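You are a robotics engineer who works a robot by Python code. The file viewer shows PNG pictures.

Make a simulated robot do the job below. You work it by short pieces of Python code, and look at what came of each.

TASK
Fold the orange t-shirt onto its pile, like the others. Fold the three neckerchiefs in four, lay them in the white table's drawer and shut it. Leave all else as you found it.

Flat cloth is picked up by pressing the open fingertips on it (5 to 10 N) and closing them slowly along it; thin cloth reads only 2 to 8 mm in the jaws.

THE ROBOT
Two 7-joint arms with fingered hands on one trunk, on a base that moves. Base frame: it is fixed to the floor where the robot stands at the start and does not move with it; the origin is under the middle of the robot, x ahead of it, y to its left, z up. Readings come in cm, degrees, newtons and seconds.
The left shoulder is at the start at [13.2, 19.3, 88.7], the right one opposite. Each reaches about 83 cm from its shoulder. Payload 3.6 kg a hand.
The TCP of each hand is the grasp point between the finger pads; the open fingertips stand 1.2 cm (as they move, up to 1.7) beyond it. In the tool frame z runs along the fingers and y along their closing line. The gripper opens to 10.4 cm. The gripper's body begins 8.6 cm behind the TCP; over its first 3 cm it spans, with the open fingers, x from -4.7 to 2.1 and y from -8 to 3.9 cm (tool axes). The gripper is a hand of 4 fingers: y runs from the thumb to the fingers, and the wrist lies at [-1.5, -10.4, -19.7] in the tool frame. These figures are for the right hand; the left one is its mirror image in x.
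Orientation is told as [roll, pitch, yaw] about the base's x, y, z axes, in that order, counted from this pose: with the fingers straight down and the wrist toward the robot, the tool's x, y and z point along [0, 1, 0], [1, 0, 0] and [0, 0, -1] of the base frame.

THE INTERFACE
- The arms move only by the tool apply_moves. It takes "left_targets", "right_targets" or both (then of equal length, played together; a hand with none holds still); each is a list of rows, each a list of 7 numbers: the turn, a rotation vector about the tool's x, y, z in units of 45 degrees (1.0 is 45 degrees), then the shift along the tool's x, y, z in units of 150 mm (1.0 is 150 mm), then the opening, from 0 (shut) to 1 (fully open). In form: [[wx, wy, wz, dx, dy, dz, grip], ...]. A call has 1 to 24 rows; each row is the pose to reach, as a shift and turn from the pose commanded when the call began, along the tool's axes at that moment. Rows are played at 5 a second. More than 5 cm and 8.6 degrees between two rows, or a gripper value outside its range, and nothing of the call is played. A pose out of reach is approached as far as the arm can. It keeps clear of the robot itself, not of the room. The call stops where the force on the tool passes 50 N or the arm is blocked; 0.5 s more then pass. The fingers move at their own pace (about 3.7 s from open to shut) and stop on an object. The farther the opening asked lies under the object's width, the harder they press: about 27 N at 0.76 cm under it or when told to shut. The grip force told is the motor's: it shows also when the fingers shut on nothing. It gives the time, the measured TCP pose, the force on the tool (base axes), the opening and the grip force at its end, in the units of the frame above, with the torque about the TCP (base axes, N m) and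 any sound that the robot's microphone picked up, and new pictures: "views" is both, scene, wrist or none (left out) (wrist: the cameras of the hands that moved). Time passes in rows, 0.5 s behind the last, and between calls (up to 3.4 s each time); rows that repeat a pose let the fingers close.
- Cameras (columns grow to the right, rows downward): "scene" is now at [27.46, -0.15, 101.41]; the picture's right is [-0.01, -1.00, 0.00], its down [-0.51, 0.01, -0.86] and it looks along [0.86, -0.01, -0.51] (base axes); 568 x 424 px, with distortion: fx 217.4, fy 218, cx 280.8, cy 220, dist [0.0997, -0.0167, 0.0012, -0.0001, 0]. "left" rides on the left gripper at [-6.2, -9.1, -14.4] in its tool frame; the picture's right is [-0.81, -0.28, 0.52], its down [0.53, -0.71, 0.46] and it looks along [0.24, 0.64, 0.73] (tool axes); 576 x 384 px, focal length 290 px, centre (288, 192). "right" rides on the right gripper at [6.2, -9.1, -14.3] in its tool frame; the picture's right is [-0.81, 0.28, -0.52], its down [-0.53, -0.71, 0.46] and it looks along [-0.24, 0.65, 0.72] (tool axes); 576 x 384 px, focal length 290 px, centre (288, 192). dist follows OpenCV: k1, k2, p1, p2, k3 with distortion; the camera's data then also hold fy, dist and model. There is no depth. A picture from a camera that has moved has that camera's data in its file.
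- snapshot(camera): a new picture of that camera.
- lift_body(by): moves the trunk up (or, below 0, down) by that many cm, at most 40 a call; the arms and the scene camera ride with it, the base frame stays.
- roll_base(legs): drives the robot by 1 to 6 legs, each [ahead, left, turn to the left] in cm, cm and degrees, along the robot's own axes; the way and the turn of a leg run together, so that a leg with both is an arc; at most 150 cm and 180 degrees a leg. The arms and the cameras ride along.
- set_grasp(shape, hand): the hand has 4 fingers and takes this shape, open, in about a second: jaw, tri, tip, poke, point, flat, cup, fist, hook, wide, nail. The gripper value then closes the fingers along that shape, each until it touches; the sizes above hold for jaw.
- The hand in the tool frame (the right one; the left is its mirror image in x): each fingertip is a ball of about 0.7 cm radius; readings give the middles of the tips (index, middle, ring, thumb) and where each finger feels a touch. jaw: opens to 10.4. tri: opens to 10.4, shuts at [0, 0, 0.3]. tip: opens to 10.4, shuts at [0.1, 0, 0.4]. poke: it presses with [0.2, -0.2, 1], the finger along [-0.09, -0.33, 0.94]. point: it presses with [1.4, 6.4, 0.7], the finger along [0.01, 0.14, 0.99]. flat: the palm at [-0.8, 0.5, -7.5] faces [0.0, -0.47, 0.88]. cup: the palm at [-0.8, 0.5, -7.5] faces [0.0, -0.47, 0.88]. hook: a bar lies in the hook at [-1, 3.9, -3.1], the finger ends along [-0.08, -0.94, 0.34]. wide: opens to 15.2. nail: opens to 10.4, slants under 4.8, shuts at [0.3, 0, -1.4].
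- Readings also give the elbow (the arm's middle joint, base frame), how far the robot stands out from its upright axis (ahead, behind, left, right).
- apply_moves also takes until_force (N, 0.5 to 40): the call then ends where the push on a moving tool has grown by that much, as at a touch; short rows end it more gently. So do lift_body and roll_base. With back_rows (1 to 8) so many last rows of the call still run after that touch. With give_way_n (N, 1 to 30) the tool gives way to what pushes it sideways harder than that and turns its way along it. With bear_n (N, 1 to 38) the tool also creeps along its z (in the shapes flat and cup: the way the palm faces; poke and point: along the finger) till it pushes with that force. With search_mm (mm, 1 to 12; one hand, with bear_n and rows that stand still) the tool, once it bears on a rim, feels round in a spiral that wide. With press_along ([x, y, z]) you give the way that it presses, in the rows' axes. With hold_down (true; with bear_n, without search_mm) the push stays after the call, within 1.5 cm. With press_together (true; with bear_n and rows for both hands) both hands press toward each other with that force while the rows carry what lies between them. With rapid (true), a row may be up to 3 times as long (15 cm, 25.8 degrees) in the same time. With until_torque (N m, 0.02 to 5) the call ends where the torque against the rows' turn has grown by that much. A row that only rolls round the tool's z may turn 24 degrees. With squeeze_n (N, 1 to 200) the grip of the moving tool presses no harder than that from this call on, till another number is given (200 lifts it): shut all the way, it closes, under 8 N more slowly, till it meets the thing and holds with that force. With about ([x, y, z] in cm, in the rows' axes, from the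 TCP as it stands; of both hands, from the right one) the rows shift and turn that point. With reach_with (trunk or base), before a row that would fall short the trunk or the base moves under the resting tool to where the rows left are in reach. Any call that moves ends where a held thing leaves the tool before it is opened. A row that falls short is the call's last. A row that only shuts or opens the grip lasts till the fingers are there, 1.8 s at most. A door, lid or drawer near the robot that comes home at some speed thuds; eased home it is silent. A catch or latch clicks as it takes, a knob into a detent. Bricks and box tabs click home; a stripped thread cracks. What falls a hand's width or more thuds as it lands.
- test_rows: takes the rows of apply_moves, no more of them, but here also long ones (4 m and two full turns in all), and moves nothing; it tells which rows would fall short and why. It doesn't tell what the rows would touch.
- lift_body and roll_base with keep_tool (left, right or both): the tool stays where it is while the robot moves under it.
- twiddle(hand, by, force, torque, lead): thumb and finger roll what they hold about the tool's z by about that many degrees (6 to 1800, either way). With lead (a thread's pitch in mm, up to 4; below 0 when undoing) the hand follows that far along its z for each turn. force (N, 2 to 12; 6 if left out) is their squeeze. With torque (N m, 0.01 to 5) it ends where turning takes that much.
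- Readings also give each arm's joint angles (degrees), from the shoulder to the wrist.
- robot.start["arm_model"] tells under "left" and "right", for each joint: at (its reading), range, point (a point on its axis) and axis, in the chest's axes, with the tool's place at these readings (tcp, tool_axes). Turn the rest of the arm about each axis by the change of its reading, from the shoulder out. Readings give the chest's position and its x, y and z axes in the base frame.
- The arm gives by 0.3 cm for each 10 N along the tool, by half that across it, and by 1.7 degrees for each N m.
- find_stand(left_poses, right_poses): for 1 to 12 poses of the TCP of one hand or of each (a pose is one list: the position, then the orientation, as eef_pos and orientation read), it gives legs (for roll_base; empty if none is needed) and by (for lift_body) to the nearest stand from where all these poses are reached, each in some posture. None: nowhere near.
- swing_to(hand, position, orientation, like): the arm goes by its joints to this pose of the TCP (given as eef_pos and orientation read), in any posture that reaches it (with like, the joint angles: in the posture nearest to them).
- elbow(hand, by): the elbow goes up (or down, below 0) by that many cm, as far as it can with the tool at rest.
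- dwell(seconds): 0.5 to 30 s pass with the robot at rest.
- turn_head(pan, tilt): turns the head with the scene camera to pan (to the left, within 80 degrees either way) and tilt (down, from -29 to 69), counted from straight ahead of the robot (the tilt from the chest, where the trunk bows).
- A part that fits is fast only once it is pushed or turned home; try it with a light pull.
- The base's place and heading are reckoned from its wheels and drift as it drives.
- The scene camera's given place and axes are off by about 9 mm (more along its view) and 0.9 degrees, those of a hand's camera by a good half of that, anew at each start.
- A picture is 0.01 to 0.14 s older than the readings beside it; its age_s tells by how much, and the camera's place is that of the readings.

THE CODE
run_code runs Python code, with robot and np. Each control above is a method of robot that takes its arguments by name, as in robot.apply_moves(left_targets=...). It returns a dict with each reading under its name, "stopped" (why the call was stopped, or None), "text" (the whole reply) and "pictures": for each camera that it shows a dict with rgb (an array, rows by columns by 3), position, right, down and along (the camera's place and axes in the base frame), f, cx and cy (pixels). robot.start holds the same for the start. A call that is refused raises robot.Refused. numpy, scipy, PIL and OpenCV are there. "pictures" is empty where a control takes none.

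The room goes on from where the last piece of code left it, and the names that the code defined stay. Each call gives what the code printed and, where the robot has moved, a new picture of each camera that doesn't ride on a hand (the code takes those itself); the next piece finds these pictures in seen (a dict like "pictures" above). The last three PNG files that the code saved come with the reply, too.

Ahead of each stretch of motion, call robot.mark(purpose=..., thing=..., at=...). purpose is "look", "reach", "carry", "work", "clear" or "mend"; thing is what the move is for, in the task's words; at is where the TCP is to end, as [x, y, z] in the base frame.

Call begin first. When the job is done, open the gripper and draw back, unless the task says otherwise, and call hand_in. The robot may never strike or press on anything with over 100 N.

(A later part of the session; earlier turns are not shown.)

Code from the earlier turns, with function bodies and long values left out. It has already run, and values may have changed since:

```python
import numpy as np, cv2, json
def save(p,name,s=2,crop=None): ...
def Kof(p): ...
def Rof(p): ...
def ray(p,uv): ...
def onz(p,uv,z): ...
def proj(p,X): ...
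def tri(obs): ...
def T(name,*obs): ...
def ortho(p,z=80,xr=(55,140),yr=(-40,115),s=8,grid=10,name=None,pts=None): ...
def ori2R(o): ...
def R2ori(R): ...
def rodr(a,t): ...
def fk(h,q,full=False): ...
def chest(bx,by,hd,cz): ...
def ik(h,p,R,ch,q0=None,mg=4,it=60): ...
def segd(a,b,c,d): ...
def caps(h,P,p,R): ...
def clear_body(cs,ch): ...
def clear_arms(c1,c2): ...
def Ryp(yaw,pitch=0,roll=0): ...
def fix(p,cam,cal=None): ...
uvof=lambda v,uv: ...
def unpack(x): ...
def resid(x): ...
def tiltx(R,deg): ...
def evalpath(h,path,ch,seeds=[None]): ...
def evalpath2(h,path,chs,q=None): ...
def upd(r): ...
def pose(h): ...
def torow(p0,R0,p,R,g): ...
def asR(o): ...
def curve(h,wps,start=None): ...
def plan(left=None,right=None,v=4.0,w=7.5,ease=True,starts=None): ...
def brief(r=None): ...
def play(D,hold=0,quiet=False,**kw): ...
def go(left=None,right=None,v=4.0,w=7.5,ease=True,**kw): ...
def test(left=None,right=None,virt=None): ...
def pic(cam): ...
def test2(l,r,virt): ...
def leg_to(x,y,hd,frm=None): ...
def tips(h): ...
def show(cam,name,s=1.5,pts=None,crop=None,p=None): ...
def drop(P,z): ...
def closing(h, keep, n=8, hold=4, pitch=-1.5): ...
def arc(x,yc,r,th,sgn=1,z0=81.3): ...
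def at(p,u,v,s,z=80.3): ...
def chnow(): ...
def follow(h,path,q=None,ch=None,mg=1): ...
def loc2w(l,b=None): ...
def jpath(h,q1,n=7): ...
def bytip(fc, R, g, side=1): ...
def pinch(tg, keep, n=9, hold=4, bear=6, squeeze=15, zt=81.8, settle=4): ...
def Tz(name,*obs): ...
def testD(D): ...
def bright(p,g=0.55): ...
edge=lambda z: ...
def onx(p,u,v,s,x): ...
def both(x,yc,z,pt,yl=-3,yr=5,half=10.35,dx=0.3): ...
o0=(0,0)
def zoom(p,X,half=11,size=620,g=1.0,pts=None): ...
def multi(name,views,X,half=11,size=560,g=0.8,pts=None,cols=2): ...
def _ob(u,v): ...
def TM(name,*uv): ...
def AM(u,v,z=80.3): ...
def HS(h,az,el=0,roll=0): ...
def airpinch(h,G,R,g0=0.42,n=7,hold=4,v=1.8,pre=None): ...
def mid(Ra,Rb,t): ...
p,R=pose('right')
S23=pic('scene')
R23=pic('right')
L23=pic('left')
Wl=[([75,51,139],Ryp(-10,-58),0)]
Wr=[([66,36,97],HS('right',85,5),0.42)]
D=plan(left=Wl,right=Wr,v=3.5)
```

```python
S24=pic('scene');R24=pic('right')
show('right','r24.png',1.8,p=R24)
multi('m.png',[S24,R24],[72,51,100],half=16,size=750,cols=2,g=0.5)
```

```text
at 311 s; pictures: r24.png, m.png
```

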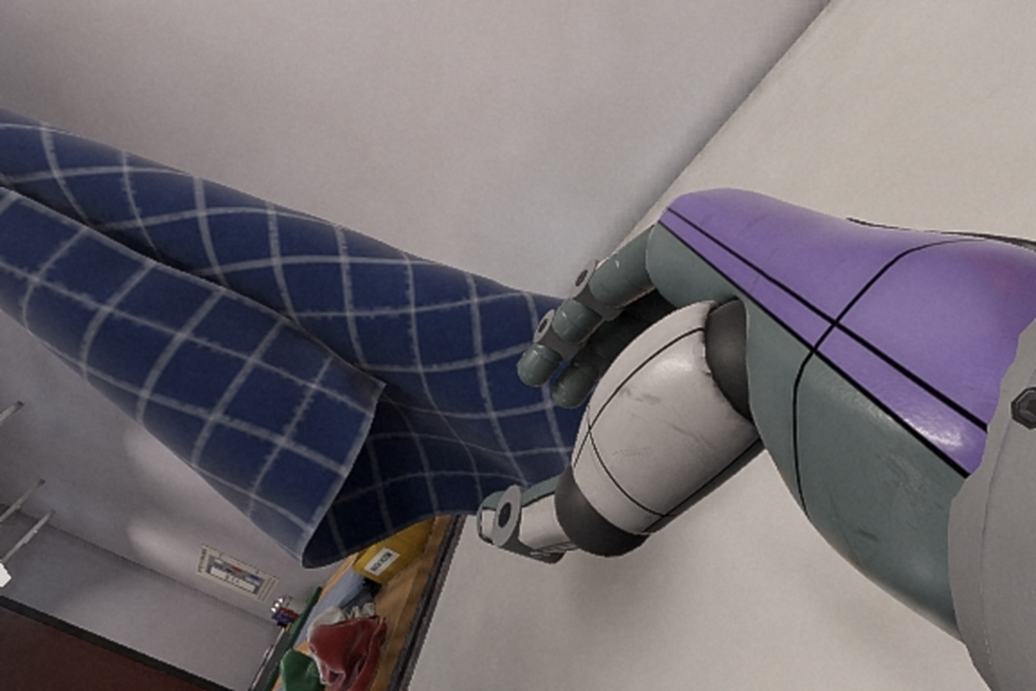

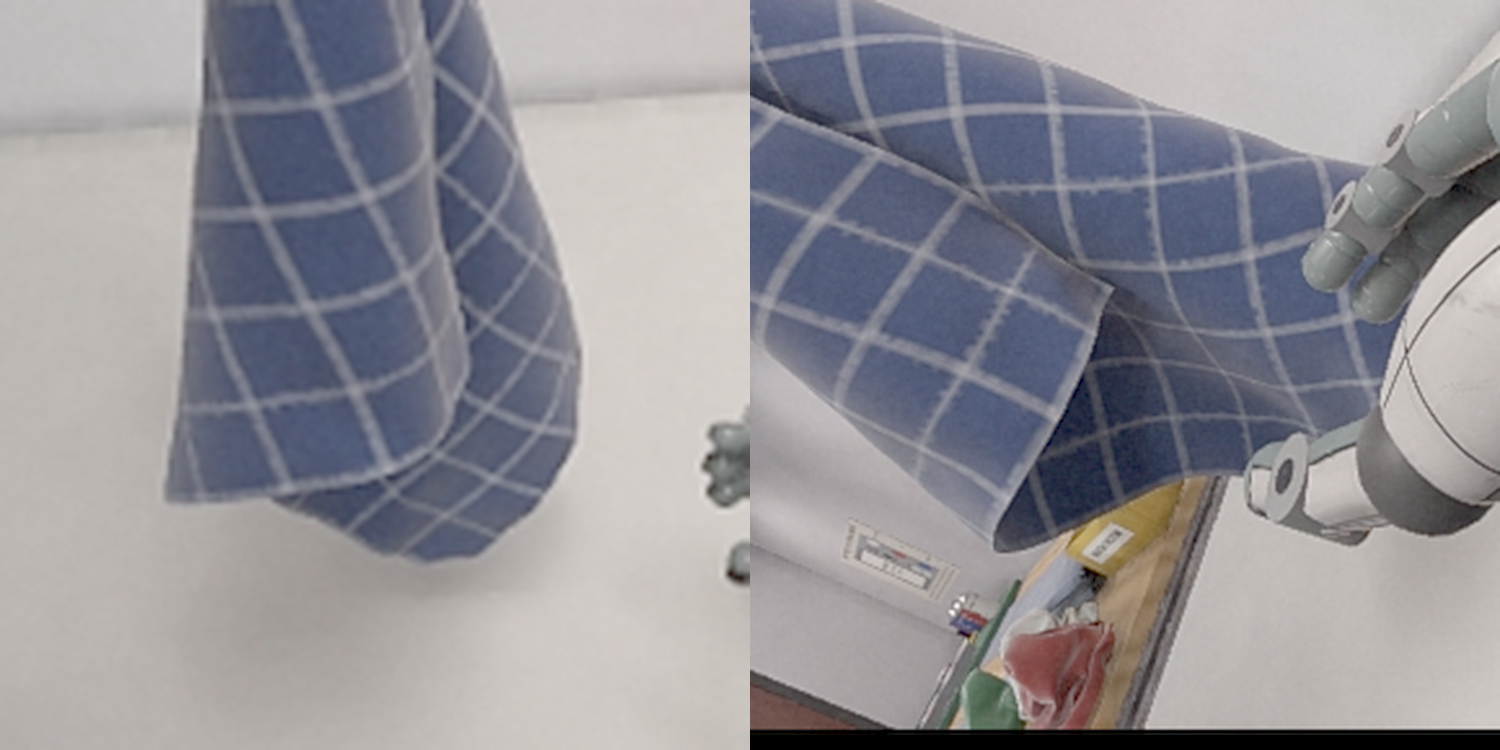

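```python
c0=TM('corner',(468,370),(1113,288))
b1=TM('bot1',(440,440),(1088,348))
b2=TM('bot2',(385,470),(1058,415))
b3=TM('bot3',(287,488),(1015,490))
x1=TM('cross1',(432,347),(1005,300))
x2=TM('cross2',(352,390),(965,372))
s1=TM('side1',(458,298),(1035,250))
print([np.linalg.norm(x-y).round(2) for x,y in[(c0,b1),(b1,b2),(b2,b3),(x1,x2),(x1,b1),(s1,c0),(s1,x1)]])
print(np.linalg.norm(c0-pose('left')[0]))
TM('main a',(497,222),(1152,187));TM('main b',(520,345),(1250,252));TM('main c',(505,398),(1262,335))
```

```text
corner [ 71.68  46.72 101.6 ] [1.06 1.06]
bot1 [ 69.06  47.76 100.99] [1.55 1.55]
bot2 [ 67.53  50.01 100.87] [1.28 1.28]
bot3 [ 66.15  53.64 101.15] [0.76 0.76]
cross1 [ 69.7   47.89 104.68] [1.14 1.14]
cross2 [ 67.83  50.79 104.65] [1.24 1.24]
side1 [ 71.89  46.96 104.94] [0.84 0.84]
[np.float64(2.89), np.float64(2.72), np.float64(3.89), np.float64(3.45), np.float64(3.75), np.float64(3.36), np.float64(2.4)]
37.830126750255914
main a [ 77.78  45.77 103.37] [0.4 0.4]
main b [75.91 44.77 98.18] [0.16 0.16]
main c [73.63 45.77 96.49] [0.26 0.26]
at 311 s; pictures: none, as the robot has not moved
```

```python
b1=TM('bot1',(467,378),(1088,348))
b2=TM('bot2',(440,440),(1058,415))
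b3=TM('bot3',(385,470),(1015,490))
x2=TM('cross2',(432,347),(965,372))
x3=TM('cross3',(352,390),(925,450))
print([np.linalg.norm(x-y).round(2) for x,y in[(b1,b2),(b2,b3),(x2,b2),(x2,x3)]])
def rayM(u,v):
    p,u,v,s,o=_ob(u,v);X=onz(p,((u+.5)/s-.5+o[0],(v+.5)/s-.5+o[1]),p['position'][2]-10)
    from numpy.linalg import norm
    d=ray(p,((u+.5)/s-.5+o[0],(v+.5)/s-.5+o[1]));return np.array(p['position']),d
o,d=rayM(1113,288);print(o,d)
```

```text
bot1 [ 69.82  47.09 101.82] [0.25 0.25]
bot2 [ 67.29  48.11 101.38] [0.51 0.51]
bot3 [ 65.37  50.17 101.57] [0.18 0.18]
cross2 [ 67.59  48.25 105.17] [0.08 0.08]
cross3 [ 65.67  51.   105.08] [0.06 0.06]
[np.float64(2.77), np.float64(2.82), np.float64(3.81), np.float64(3.36)]
[ 55.3   22.09 102.13] [[0.58 0.82 0.01]]
at 311 s; pictures: none, as the robot has not moved
```

```python
multi('m.png',[S24,R24],[74,46.5,102],half=8,size=750,cols=2,g=0.5)
```

```text
at 311 s; pictures: m.png
```

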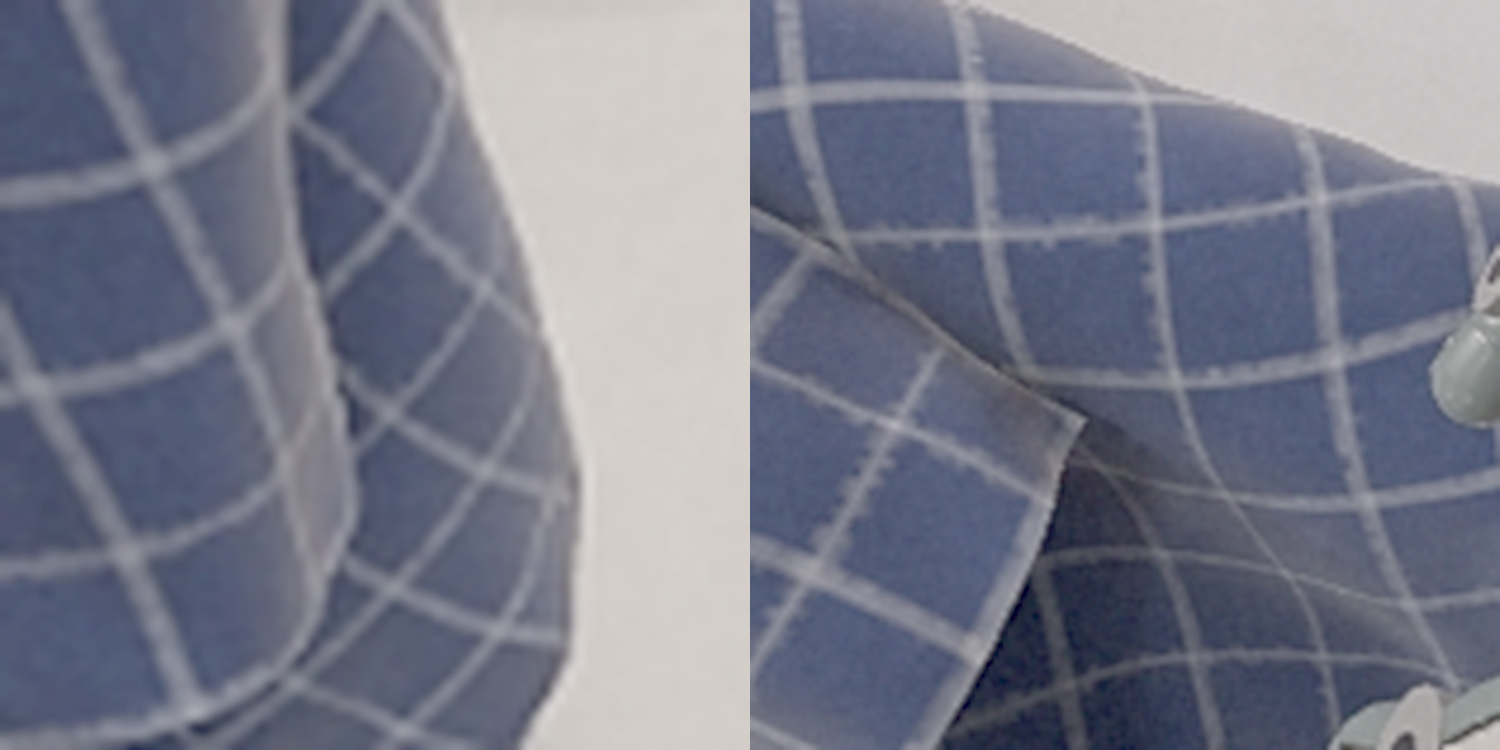

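```python
def TMq(*uv):
    obs=[_ob(*x) for x in uv];X,e=tri([(p,((u+.5)/s-.5+o[0],(v+.5)/s-.5+o[1])) for p,u,v,s,o in obs]);return X,max(e)
A=[(293,112),(400,212),(487,287),(535,335),(392,415),(490,470),(555,495),(390,590),(495,632),(290,680),(405,735),(450,85)]
B=[(990,237),(1155,225),(1318,203),(1025,372),(1175,382),(1337,360),(1230,497),(1365,503),(1115,473),(1163,556),(1295,575),(1413,607),(1190,660),(1320,658),(975,92),(1145,97),(845,240)]
for a in A:
    res=[(b,)+TMq(a,b) for b in B];res=[x for x in res if x[2]<0.35 and 70<x[1][0]<84]
    print(a,[(x[0],x[1].round(1).tolist(),round(float(x[2]),2)) for x in res])
TM('corner',(352,478),(1085,420));TM('b1',(345,535),(1050,503));TM('x1',(335,405),(897,425));TM('s1',(322,300),(938,350))
```

```text
(293, 112) [((845, 240), [74.5, 47.9, 108.7], 0.06)]
(400, 212) [((990, 237), [74.9, 45.8, 105.9], 0.09), ((1155, 225), [78.1, 46.0, 103.4], 0.29)]
(487, 287) [((1155, 225), [75.9, 44.0, 103.1], 0.06), ((1318, 203), [79.4, 43.9, 100.4], 0.21)]
(535, 335) [((1155, 225), [74.6, 42.9, 102.8], 0.31), ((1318, 203), [77.8, 42.8, 100.3], 0.08)]
(392, 415) [((1175, 382), [74.2, 46.3, 101.0], 0.09), ((1337, 360), [77.6, 46.4, 98.0], 0.19)]
(490, 470) [((1175, 382), [72.4, 44.1, 101.0], 0.27), ((1337, 360), [75.3, 44.1, 98.3], 0.04)]
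(555, 495) [((1175, 382), [71.4, 42.8, 101.0], 0.28), ((1337, 360), [74.0, 42.7, 98.5], 0.06)]
(390, 590) [((1365, 503), [74.1, 46.6, 96.0], 0.08), ((1163, 556), [70.3, 46.5, 99.5], 0.14)]
(495, 632) [((1365, 503), [72.1, 44.2, 96.5], 0.23), ((1295, 575), [70.4, 44.4, 97.5], 0.25)]
(290, 680) [((1413, 607), [74.1, 49.1, 93.3], 0.01), ((1320, 658), [71.8, 49.0, 95.3], 0.24)]
(405, 735) []
(450, 85) [((975, 92), [77.1, 44.5, 107.8], 0.15)]
corner [ 72.1   46.88 101.81] [0.72 0.72]
b1 [ 70.25  47.13 101.69] [0.55 0.55]
x1 [ 70.2   47.09 105.03] [0.53 0.53]
s1 [ 72.68  47.41 105.5 ] [0.26 0.26]
at 311 s; pictures: none, as the robot has not moved
```

```python
def PU(h,az,el):
    # palm-up pose: z toward az/el, finger side below
    a,e=np.radians([az,el]);hz=np.array([np.cos(a),np.sin(a),0]);z=hz*np.cos(e)+np.array([0,0,np.sin(e)]);y=hz*np.sin(e)-np.array([0,0,np.cos(e)])
    return np.c_[np.cross(y,z),y,z]
Rp=PU('right',92,60);Gc=np.array([71.2,47.2,103.9])
dl=np.array([0,0,4.])
pr,Rr=pose('right')
W=[([67,39,99],mid(Rr,Rp,.5),0.42),(Gc+dl-Rp[:,2]*6+[-0.7,0,0],Rp,0.42)]
q=follow('right',W+[(Gc+dl,Rp)])
pl,Rl=pose('left');follow('left',[(pl+dl,Rl)])
ch=chnow();q_,e,P=ik('right',W[-1][0],Rp,ch,q);print(P.round(0))
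D=plan(right=W,left=[(pl+dl*.5,Rl,0),(pl+dl,Rl,0)],v=3,w=8);testD(D)
```

```text
r [67 39 99] [ 38.  19.   2.  94. 109. -72.  61.] e0.0 elb [34. 18. 89.]
r [ 70.6  44.2 102.7] [ 53.  12.  -9.  71. 127. -84.  93.] e0.0 elb [41. 23. 91.]
r [ 71.2  47.2 107.9] [ 55.  10. -11.  79. 125. -77. 100.] e0.0 elb [42. 24. 92.]
l [ 75.06  51.06 143.03] [159.  34. -89. 105.  42. -64.  77.] e0.0 elb [ 44.  82. 136.]
[[ 25.  35. 118.]
 [ 25.  28. 118.]
 [ 29.  26. 109.]
 [ 41.  23.  91.]
 [ 50.  23.  89.]
 [ 70.  25.  91.]
 [ 70.  30.  93.]]
['every row is in reach']
at 312 s; pictures: scene
```

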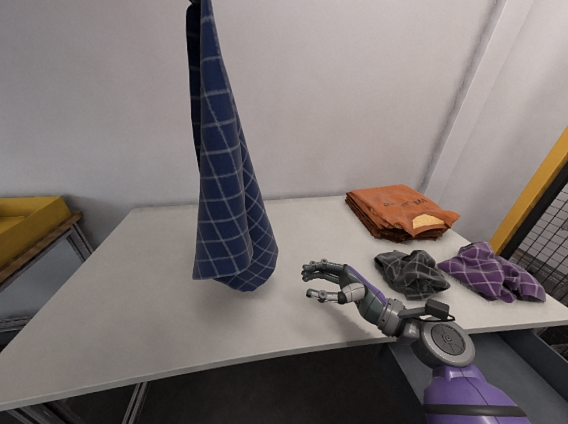

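```python
dl=np.array([0,0,6.]);G2=Gc+dl
robot.mark(purpose='reach',thing='blue neckerchief (next corner)',at=G2.tolist())
W=[([67.5,39,100],mid(Rr,Rp,.5),0.42),(G2-Rp[:,2]*6+[-0.7,0,0],Rp,0.42)]
D=plan(right=W,left=[(pl+dl*.5,Rl,0),(pl+dl,Rl,0)],v=3,w=8)
if testD(D): play(D,hold=1)
```

```text
['every row is in reach']
t 315.7 stop: None base [17.41, 47.21, 1.7] chest [22.81, 47.36, 118.41]
  l [75.08, 51.06, 144.98] [0.6, -58.1, -10.7] F [-1.2, -1.4, 1.5] w 0.0 15.1 q [151.9, 32.2, -76.2, 101.4, 41.1, -68.7, 67.4]
  r [70.59, 44.24, 104.7] [180.0, 30.1, 92.0] F [-1.6, -3.7, -0.8] w 4.16 0.1 q [53.1, 12.1, -9.1, 75.3, 127.0, -81.9, 96.5]
   > left joints allow a turn about the tool's z of: [130.0, -130.0]
   > right joints allow a turn about the tool's z of: [40.0, -90.0]
at 316 s; pictures: scene
```

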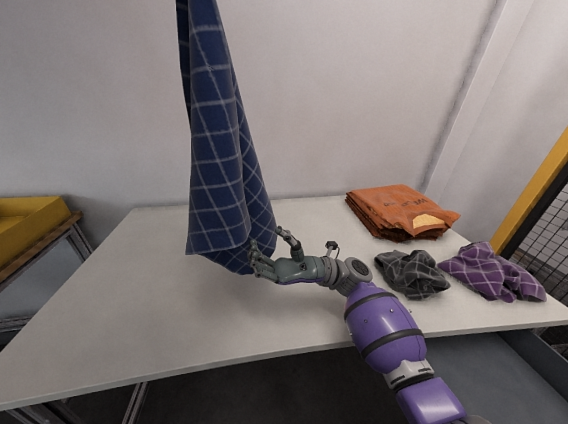

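```python
S25=pic('scene');R25=pic('right')
show('right','r25.png',1.8,p=R25,pts=[G2])
multi('m.png',[S25,R25],G2+[0,0,-1],half=8,size=750,cols=2,g=0.5,pts=[G2])
print(tips('right').round(1))
```

```text
[[ 71.1  46.9 103.6]
 [ 69.4  46.9 103.6]
 [ 67.8  46.7 103.3]
 [ 70.7  41.8 106.5]]
at 316 s; pictures: r25.png, m.png
```

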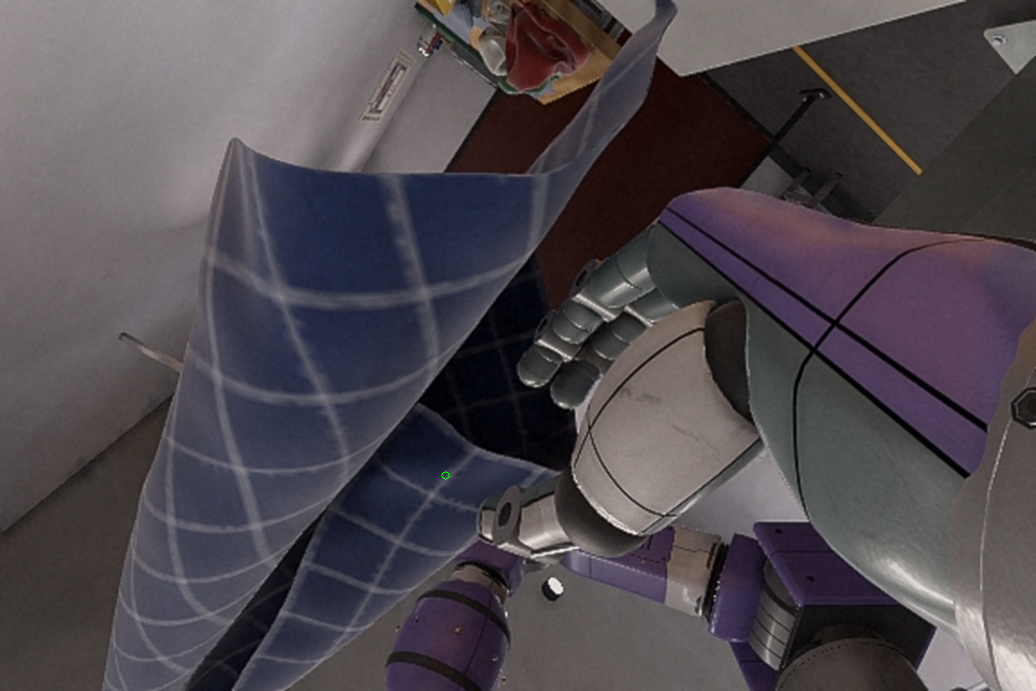

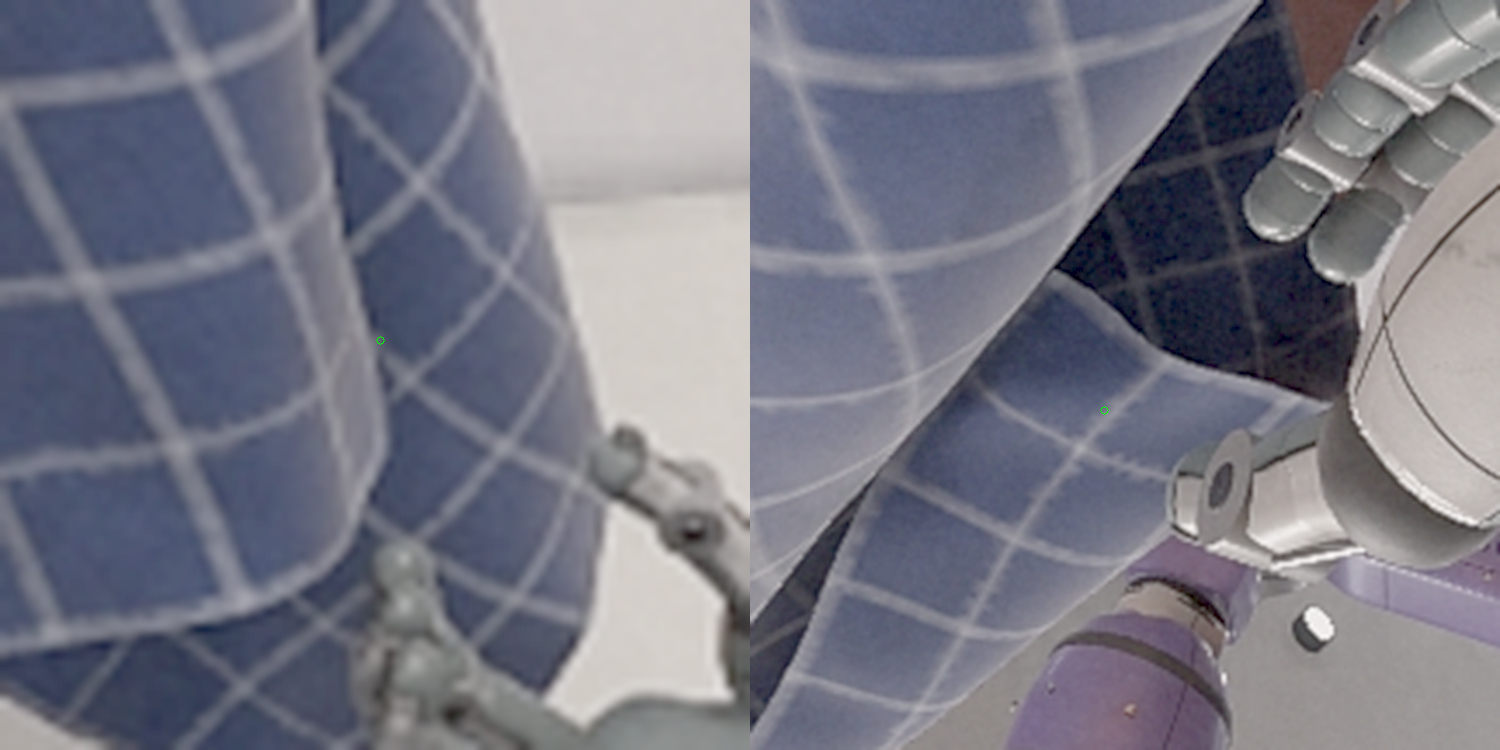

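```python
b1=TM('bot1',(380,455),(1163,368));x1=TM('cross1',(358,332),(1080,447));b2=TM('bot2',(350,512),(1290,402))
for uv in[(1055,270),(975,385)]:
    o,d=rayM(*uv);d=d[0];ref=b1 if uv[1]<300 else x1
    t=(ref-o)@d;c=o+t*d;h=np.linalg.norm(c-ref);s=np.sqrt(max(0,3.45**2-h**2));print(uv,h.round(2),(c-s*d).round(1),(c+s*d).round(1))
```

```text
bot1 [ 70.54  47.26 107.86] [0.45 0.45]
cross1 [ 70.87  47.46 110.79] [0.43 0.43]
bot2 [ 67.56  47.97 107.92] [0.07 0.07]
(1055, 270) 3.33 [ 74.   47.1 107.5] [ 73.7  48.6 108.3]
(975, 385) 2.94 [ 74.1  46.3 110.2] [ 73.5  49.1 112.3]
at 316 s; pictures: none, as the robot has not moved
```

```python
G3=np.array([71.9,47.4,109.7])
r=airpinch('right',G3,Rp,g0=0.4,pre=G3+[-0.5,-1.0,-3.0],n=6,hold=5)
S26=pic('scene');R26=pic('right')
multi('m.png',[S26,R26],G2+[0,0,-1],half=8,size=750,cols=2,g=0.5)
```

```text
t 321.2 stop: None base [17.41, 47.21, 1.7] chest [22.81, 47.36, 118.43]
  l [75.09, 51.07, 144.97] [0.6, -58.1, -10.7] F [-1.2, -1.3, 1.6] w 0.0 14.6 q [151.9, 32.2, -76.2, 101.5, 41.1, -68.7, 67.4]
  r [71.88, 47.38, 109.71] [179.9, 30.1, 91.9] F [-1.8, -3.8, -1.4] w 0.64 15.5 q [58.0, 12.5, -14.6, 79.2, 128.3, -73.4, 100.8]
   > left_mean force: [-1.19, -1.39, 1.58]
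   > right_mean force: [-1.67, -3.5, -1.34]
   > right joints allow a turn about the tool's z of: [50.0, -80.0]
[[0.54, 0.92, 0.25], [-1.18, 0.83, 0.37], [-2.67, 0.61, 0.07], [0.13, -0.11, -0.04]]
at 321 s; pictures: scene, m.png
```

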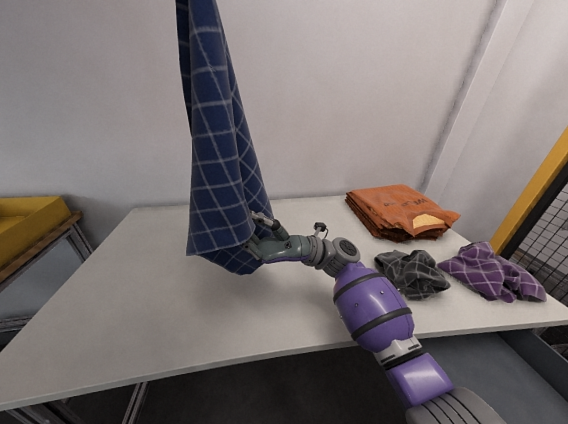

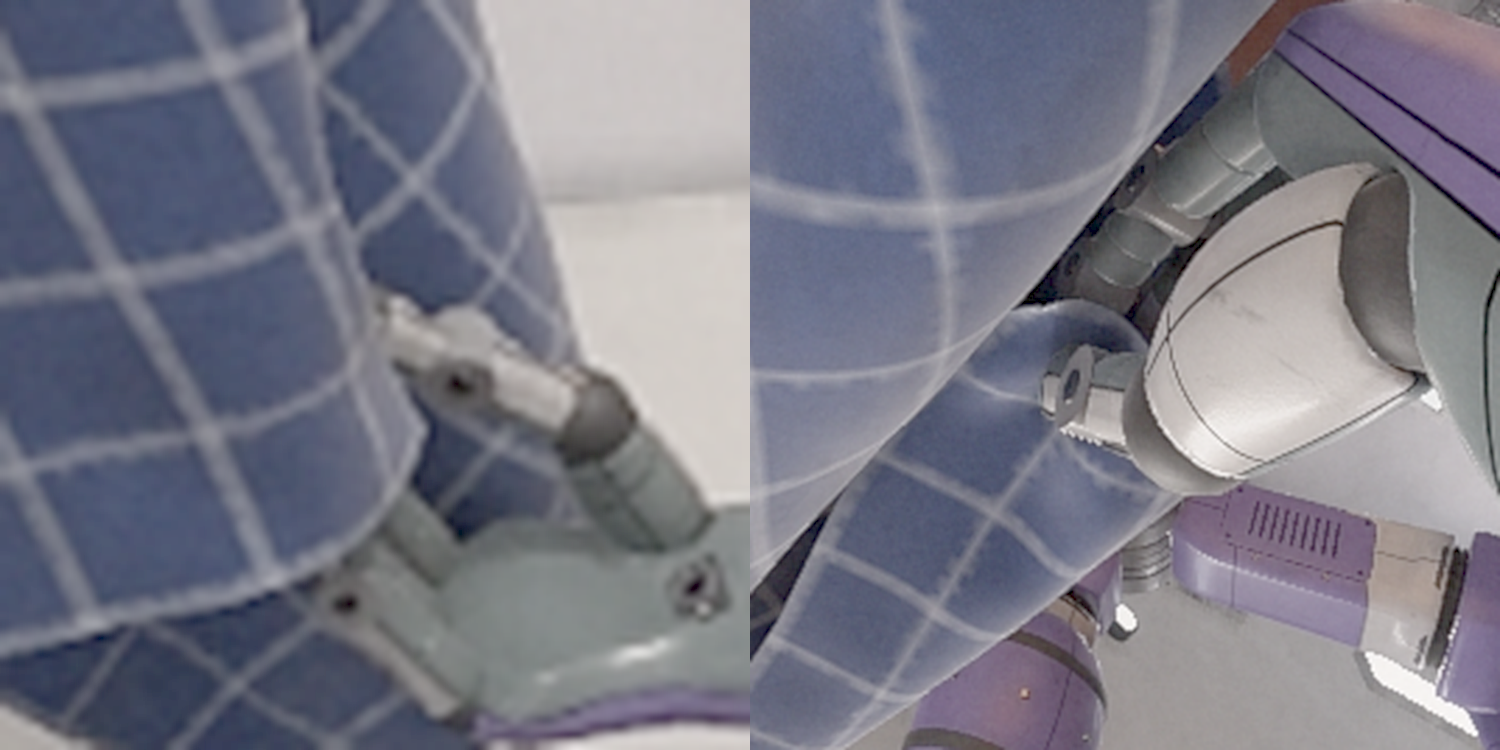

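```python
def RT(h,tilt,pitch,yaw=1.3):
    s=1 if h=='right' else -1
    return rodr([0,0,1],np.radians(yaw))@rodr([0,1,0],np.radians(pitch))@tiltx(Ryp(0,0),s*tilt)
print(RT('right',50,-30)[:,2].round(2),RT('left',20,-30)[:,2].round(2))
robot.mark(purpose='work',thing='blue neckerchief (spread it)',at=[69,46,123])
pl,Rl=pose('left');pr,Rr=pose('right')
RlE=RT('left',25,-30);RrE=RT('right',55,-25)
c0=(pl+pr)/2;c1=np.array([69,46.5,123]);d0=(pl-pr)/np.linalg.norm(pl-pr);d1=np.array([-0.023,1,0])
Wl=[];Wr=[]
for t,L in((.25,34),(.5,33.5),(.75,34),(1,35)):
    d=d0*np.sin((1-t)*1.47)+d1*np.sin(t*1.47);d/=np.linalg.norm(d);c=c0+(c1-c0)*t
    Wl.append((c+d*L/2,mid(Rl,RlE,t),0));Wr.append((c-d*L/2,mid(Rr,RrE,t),0))
follow('left',Wl);follow('right',Wr)
D=plan(left=Wl,right=Wr,v=3.5,w=8);print(len(D['left']))
if testD(D):
    play(D,hold=1);show('scene','s27.png',2)
```

```text
[ 0.3   0.77 -0.56] [ 0.48 -0.33 -0.81]
l [ 73.6   56.26 141.35] [149.  43. -74. 108.  50. -68.  67.] e0.0 elb [ 44.  86. 131.]
l [ 72.    60.32 136.35] [145.  53. -72. 115.  58. -66.  67.] e0.0 elb [ 42.  90. 128.]
l [ 70.32  63.06 130.16] [140.  63. -72. 122.  63. -62.  68.] e0.0 elb [ 39.  94. 125.]
l [ 68.6  64.  123. ] [133.  70. -74. 129.  65. -57.  71.] e0.0 elb [ 36.  95. 122.]
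r [ 71.13  40.83 111.16] [ 63.  24. -10.  84. 119. -79.  84.] e0.0 elb [44. 16. 96.]
r [ 70.48  35.41 113.99] [ 66.  34.  -5.  92. 109. -79.  69.] e0.0 elb [44. 11. 99.]
r [ 69.92  31.31 118.01] [ 67.  43.   0. 104.  97. -75.  55.] e0.0 elb [ 43.   8. 102.]
r [ 69.4  29.  123. ] [ 68.  48.   5. 117.  84. -68.  44.] e0.0 elb [ 41.   5. 104.]
19
['every row is in reach']
t 326.0 stop: None base [17.41, 47.21, 1.7] chest [22.81, 47.36, 118.45]
  l [68.52, 63.91, 123.03] [-25.3, -29.8, 1.5] F [-0.5, -1.9, 1.4] w 0.0 15.1 q [132.1, 70.4, -72.9, 128.6, 65.1, -57.1, 71.7]
  r [69.44, 28.97, 122.96] [55.4, -25.0, 1.3] F [0.0, -0.9, -0.7] w 0.62 15.1 q [67.8, 47.7, 5.3, 116.4, 84.1, -67.9, 43.3]
   > left joints allow a turn about the tool's z of: [220.0, -120.0]
   > right joints allow a turn about the tool's z of: [170.0, -180.0]
at 326 s; pictures: scene, s27.png
```

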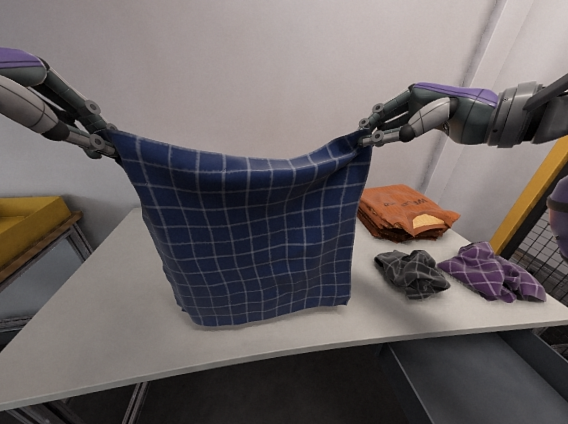

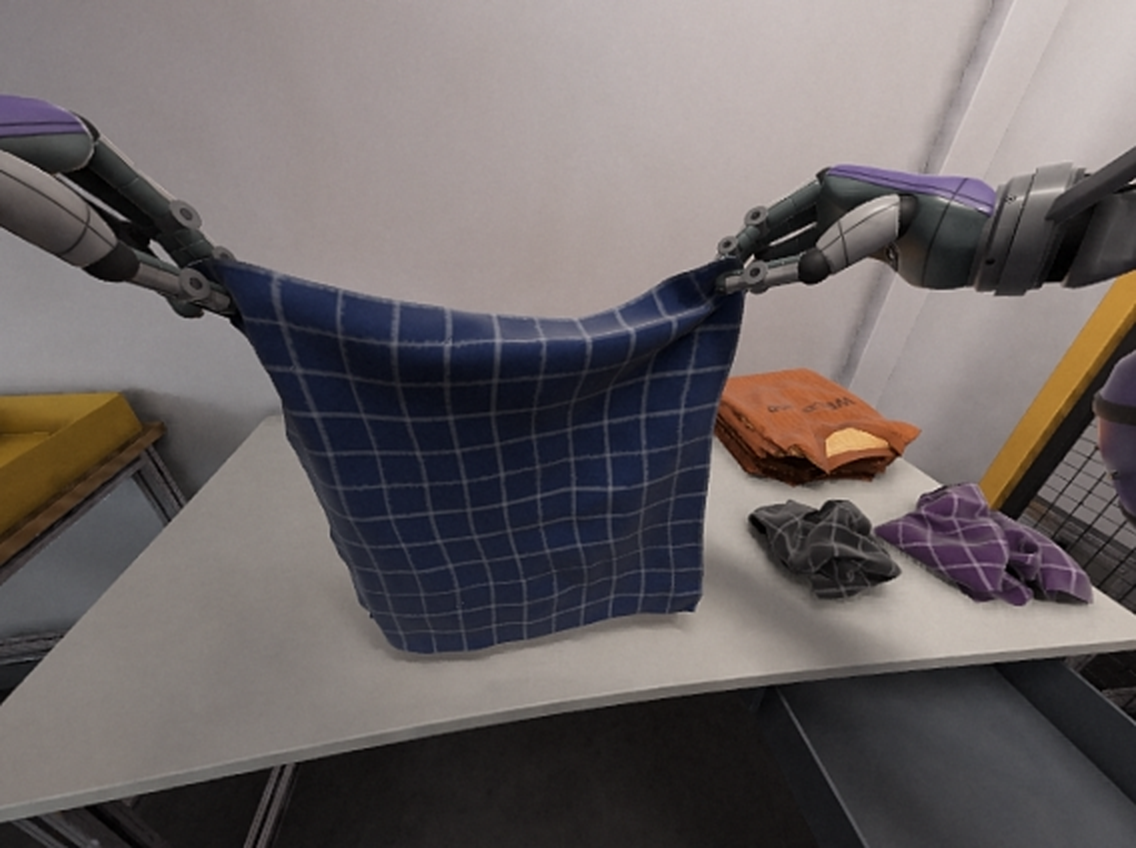

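```python
S27=pic('scene');L27=pic('left');R27=pic('right')
show('scene','s27.png',4,p=S27,crop=(80,100,400,350));show('left','l27.png',1.8,p=L27);show('right','r27.png',1.8,p=R27)
```

```text
at 329 s; pictures: s27.png, l27.png, r27.png
```

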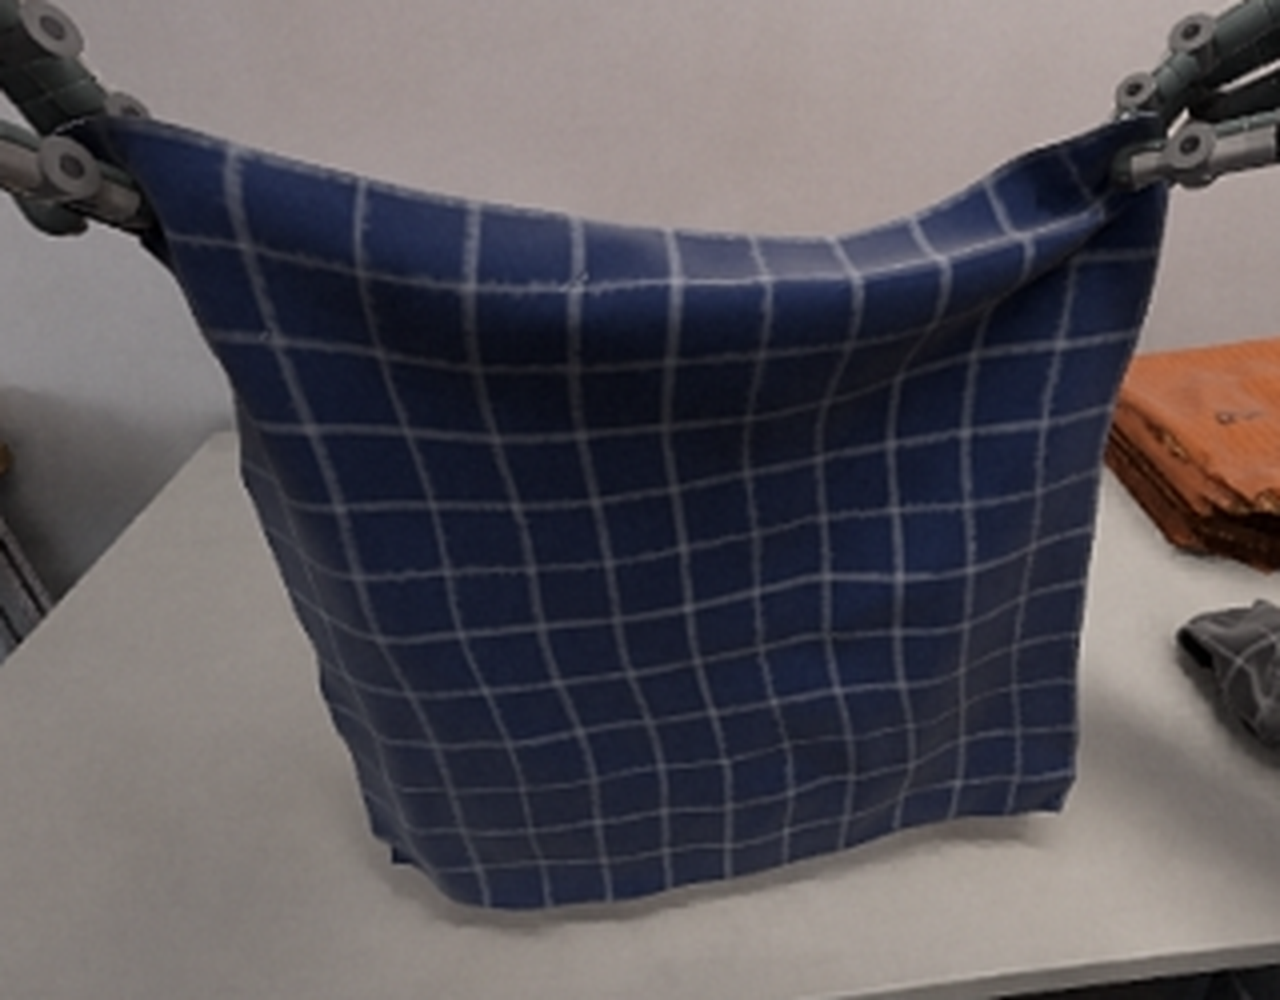

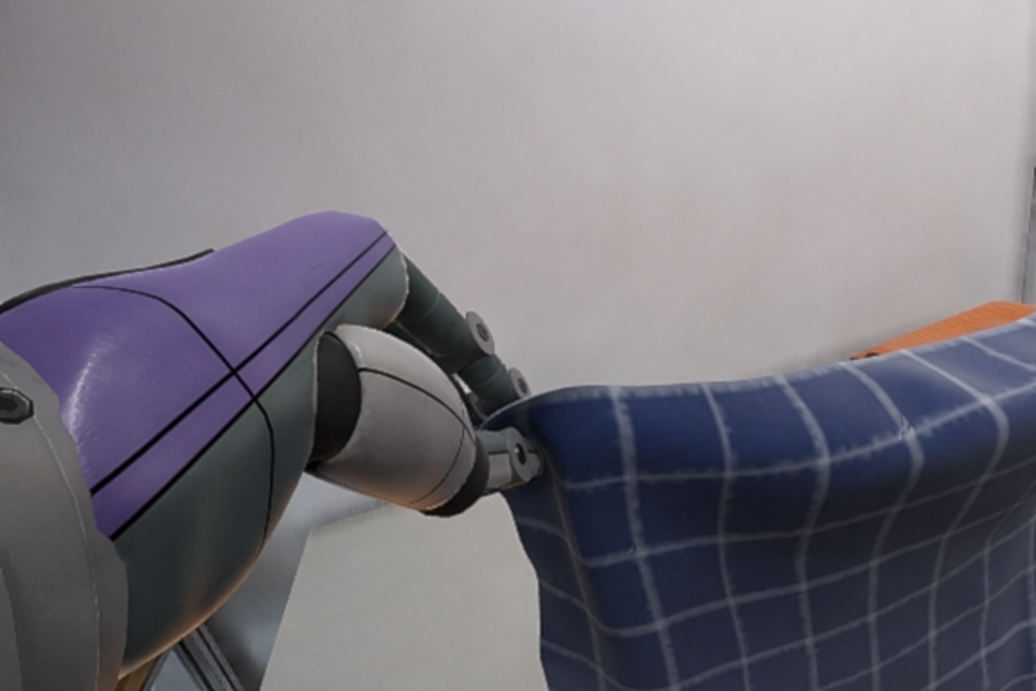

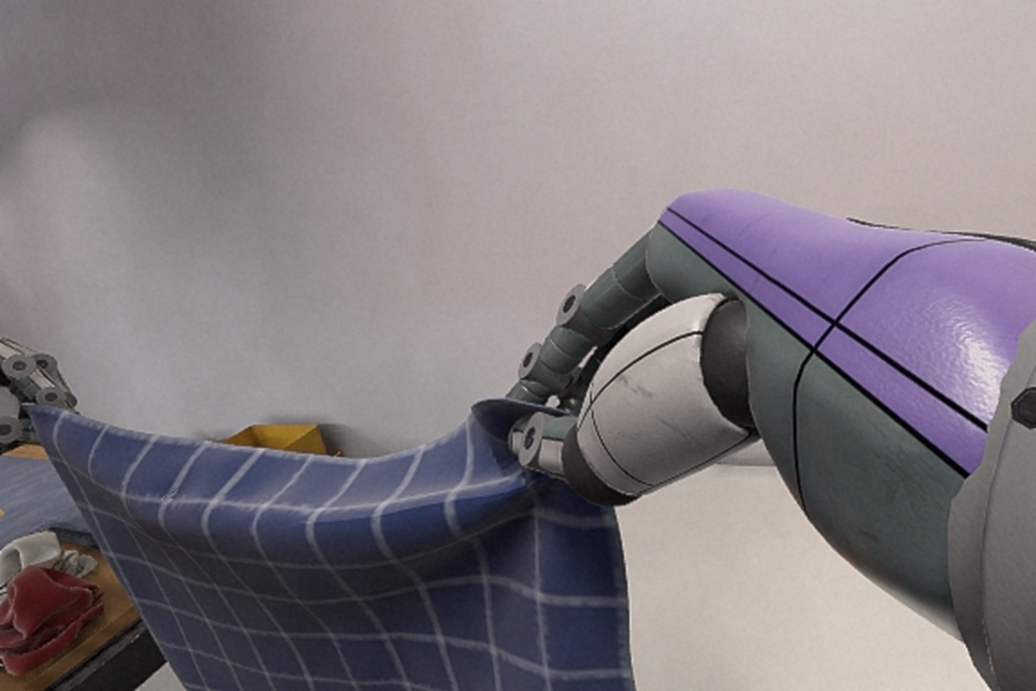

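```python
o=(80,100)
s=[(243,250),(362,275),(470,287),(578,288),(677,283),(768,280),(856,275),(944,264),(1024,243)]
l=[(630,477),(727,472),(823,458),(910,432),(993,400)]
rr=[None,None,(125,492),(165,500),(207,507),(255,511),(310,517),(378,510),(450,497)]
P=[]
for i in range(9):
    obs=[(S27,*s[i],4,o)]
    if i<5: obs.append((L27,*l[i],1.8,o0))
    if rr[i]: obs.append((R27,*rr[i],1.8,o0))
    P.append(Tz(str(i),*obs))
P=np.array(P);print(np.linalg.norm(np.diff(P,axis=0),axis=1))
print([onx(S27,u+320,v+400,4,69).round(1) for u,v in[(395,862),(490,905),(730,878),(955,815),(1060,810)]])
```

```text
0 [ 67.3   60.52 121.42] [0.09 0.09]
1 [ 67.21  57.17 120.53] [0.07 0.07]
2 [ 67.03  53.76 120.12] [0.08 0.03 0.08]
3 [ 67.22  50.2  119.88] [0.05 0.02 0.03]
4 [ 67.36  46.67 119.88] [0.02 0.13 0.12]
5 [ 67.53  43.31 119.77] [0.03 0.03]
6 [ 67.79  39.92 119.69] [0.08 0.08]
7 [ 68.42  36.39 119.85] [0.01 0.01]
8 [ 69.11  33.05 120.3 ] [0.01 0.01]
[3.47 3.44 3.57 3.53 3.37 3.4  3.59 3.45]
[array([69. , 64.1, 87.2]), array([69. , 60. , 82.4]), array([69. , 46.2, 82. ]), array([69. , 32.6, 85.7]), array([69. , 26. , 85.3])]
at 329 s; pictures: none, as the robot has not moved
```

```python
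def two(x,z,half,yc,RL,RR,g=0):
    k=0.0227
    return ([x-half*k,yc+half+(x-70)*k,z],RL,g),([x+half*k,yc-half+(x-70)*k,z],RR,g)
def twoW(rows,half,yc,tl=25,tr=55):
    W=[two(x,z,half,yc,RT('left',tl,pt),RT('right',tr,pt)) for x,z,pt in rows]
    return [w[0] for w in W],[w[1] for w in W]
robot.mark(purpose='work',thing='blue neckerchief (lay it flat and fold in half)',at=[92,46,101])
Wl,Wr=twoW([(62,122,-22),(60,115.5,-15),(66,109,-12),(76,104.5,-12),(85,102,-15),(92,100.5,-18)],18.5,46.5,25,50)
follow('left',Wl);follow('right',Wr)
D=plan(left=Wl,right=Wr,v=3.0,w=8);print(len(D['left']));testD(D)
```

```text
l [ 61.58  64.82 122.  ] [137.  77. -70. 136.  79. -65.  71.] e0.0 elb [ 32.  97. 122.]
l [ 59.58  64.77 115.5 ] [132.  82. -74. 142.  78. -63.  74.] e0.0 elb [ 30.  97. 120.]
l [ 65.58  64.91 109.  ] [123.  76. -82. 133.  66. -54.  73.] e0.0 elb [ 34.  96. 119.]
l [ 75.58  65.14 104.5 ] [117.  63. -86. 112.  63. -45.  66.] e0.0 elb [ 40.  94. 118.]
l [ 84.58  65.34 102.  ] [114.  51. -88.  90.  66. -35.  56.] e0.0 elb [ 45.  90. 116.]
l [ 91.58  65.5  100.5 ] [112.  40. -88.  69.  77. -28.  39.] e0.0 elb [ 49.  85. 115.]
r [ 62.42  27.82 122.  ] [ 58.  55.  18. 129.  88. -73.  51.] e0.0 elb [ 37.   2. 104.]
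r [ 60.42  27.77 115.5 ] [ 43.  51.  26. 134.  88. -76.  50.] e0.0 elb [ 33.   3. 100.]
r [ 66.42  27.91 109.  ] [ 43.  47.  13. 124.  81. -70.  41.] e0.0 elb [34.  5. 98.]
r [ 76.42  28.14 104.5 ] [ 57.  41.  -3. 101.  77. -64.  28.] e0.0 elb [40.  8. 98.]
r [ 85.42  28.34 102.  ] [ 70.  32. -10.  76.  78. -60.  11.] e0.0 elb [ 46.  12. 100.]
r [ 92.42  28.5  100.5 ] [ 84.  24. -11.  48.  81. -57. -10.] e0.0 elb [ 51.  17. 104.]
18
['every row is in reach']
at 329 s; pictures: scene
```

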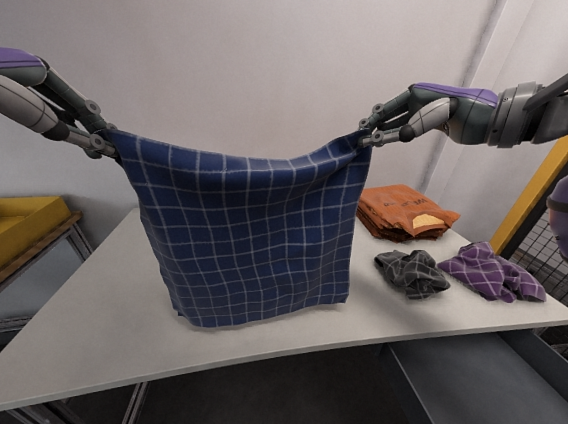

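```python
r=play(D,hold=1)
S28=pic('scene');show('scene','s28.png',4,p=S28,crop=(100,140,400,380))
ortho(S28,80.3,(55,100),(15,80),14,10,'o28.png');
```

```text
t 333.3 stop: None base [17.41, 47.21, 1.7] chest [22.82, 47.35, 118.36]
  l [91.56, 65.54, 100.52] [-24.9, -18.1, 1.3] F [0.0, -3.0, 1.0] w 0.0 15.2 q [112.4, 40.4, -88.0, 69.1, 76.4, -28.0, 39.5]
  r [92.4, 28.45, 100.41] [49.9, -17.6, 1.2] F [-0.6, 0.7, -0.2] w 0.59 15.3 q [84.1, 23.0, -8.7, 47.7, 78.4, -58.0, -9.7]
   > left joints allow a turn about the tool's z of: [0.0, -90.0]
   > right joints allow a turn about the tool's z of: [80.0, -20.0]
at 333 s; pictures: scene, s28.png, o28.png
```

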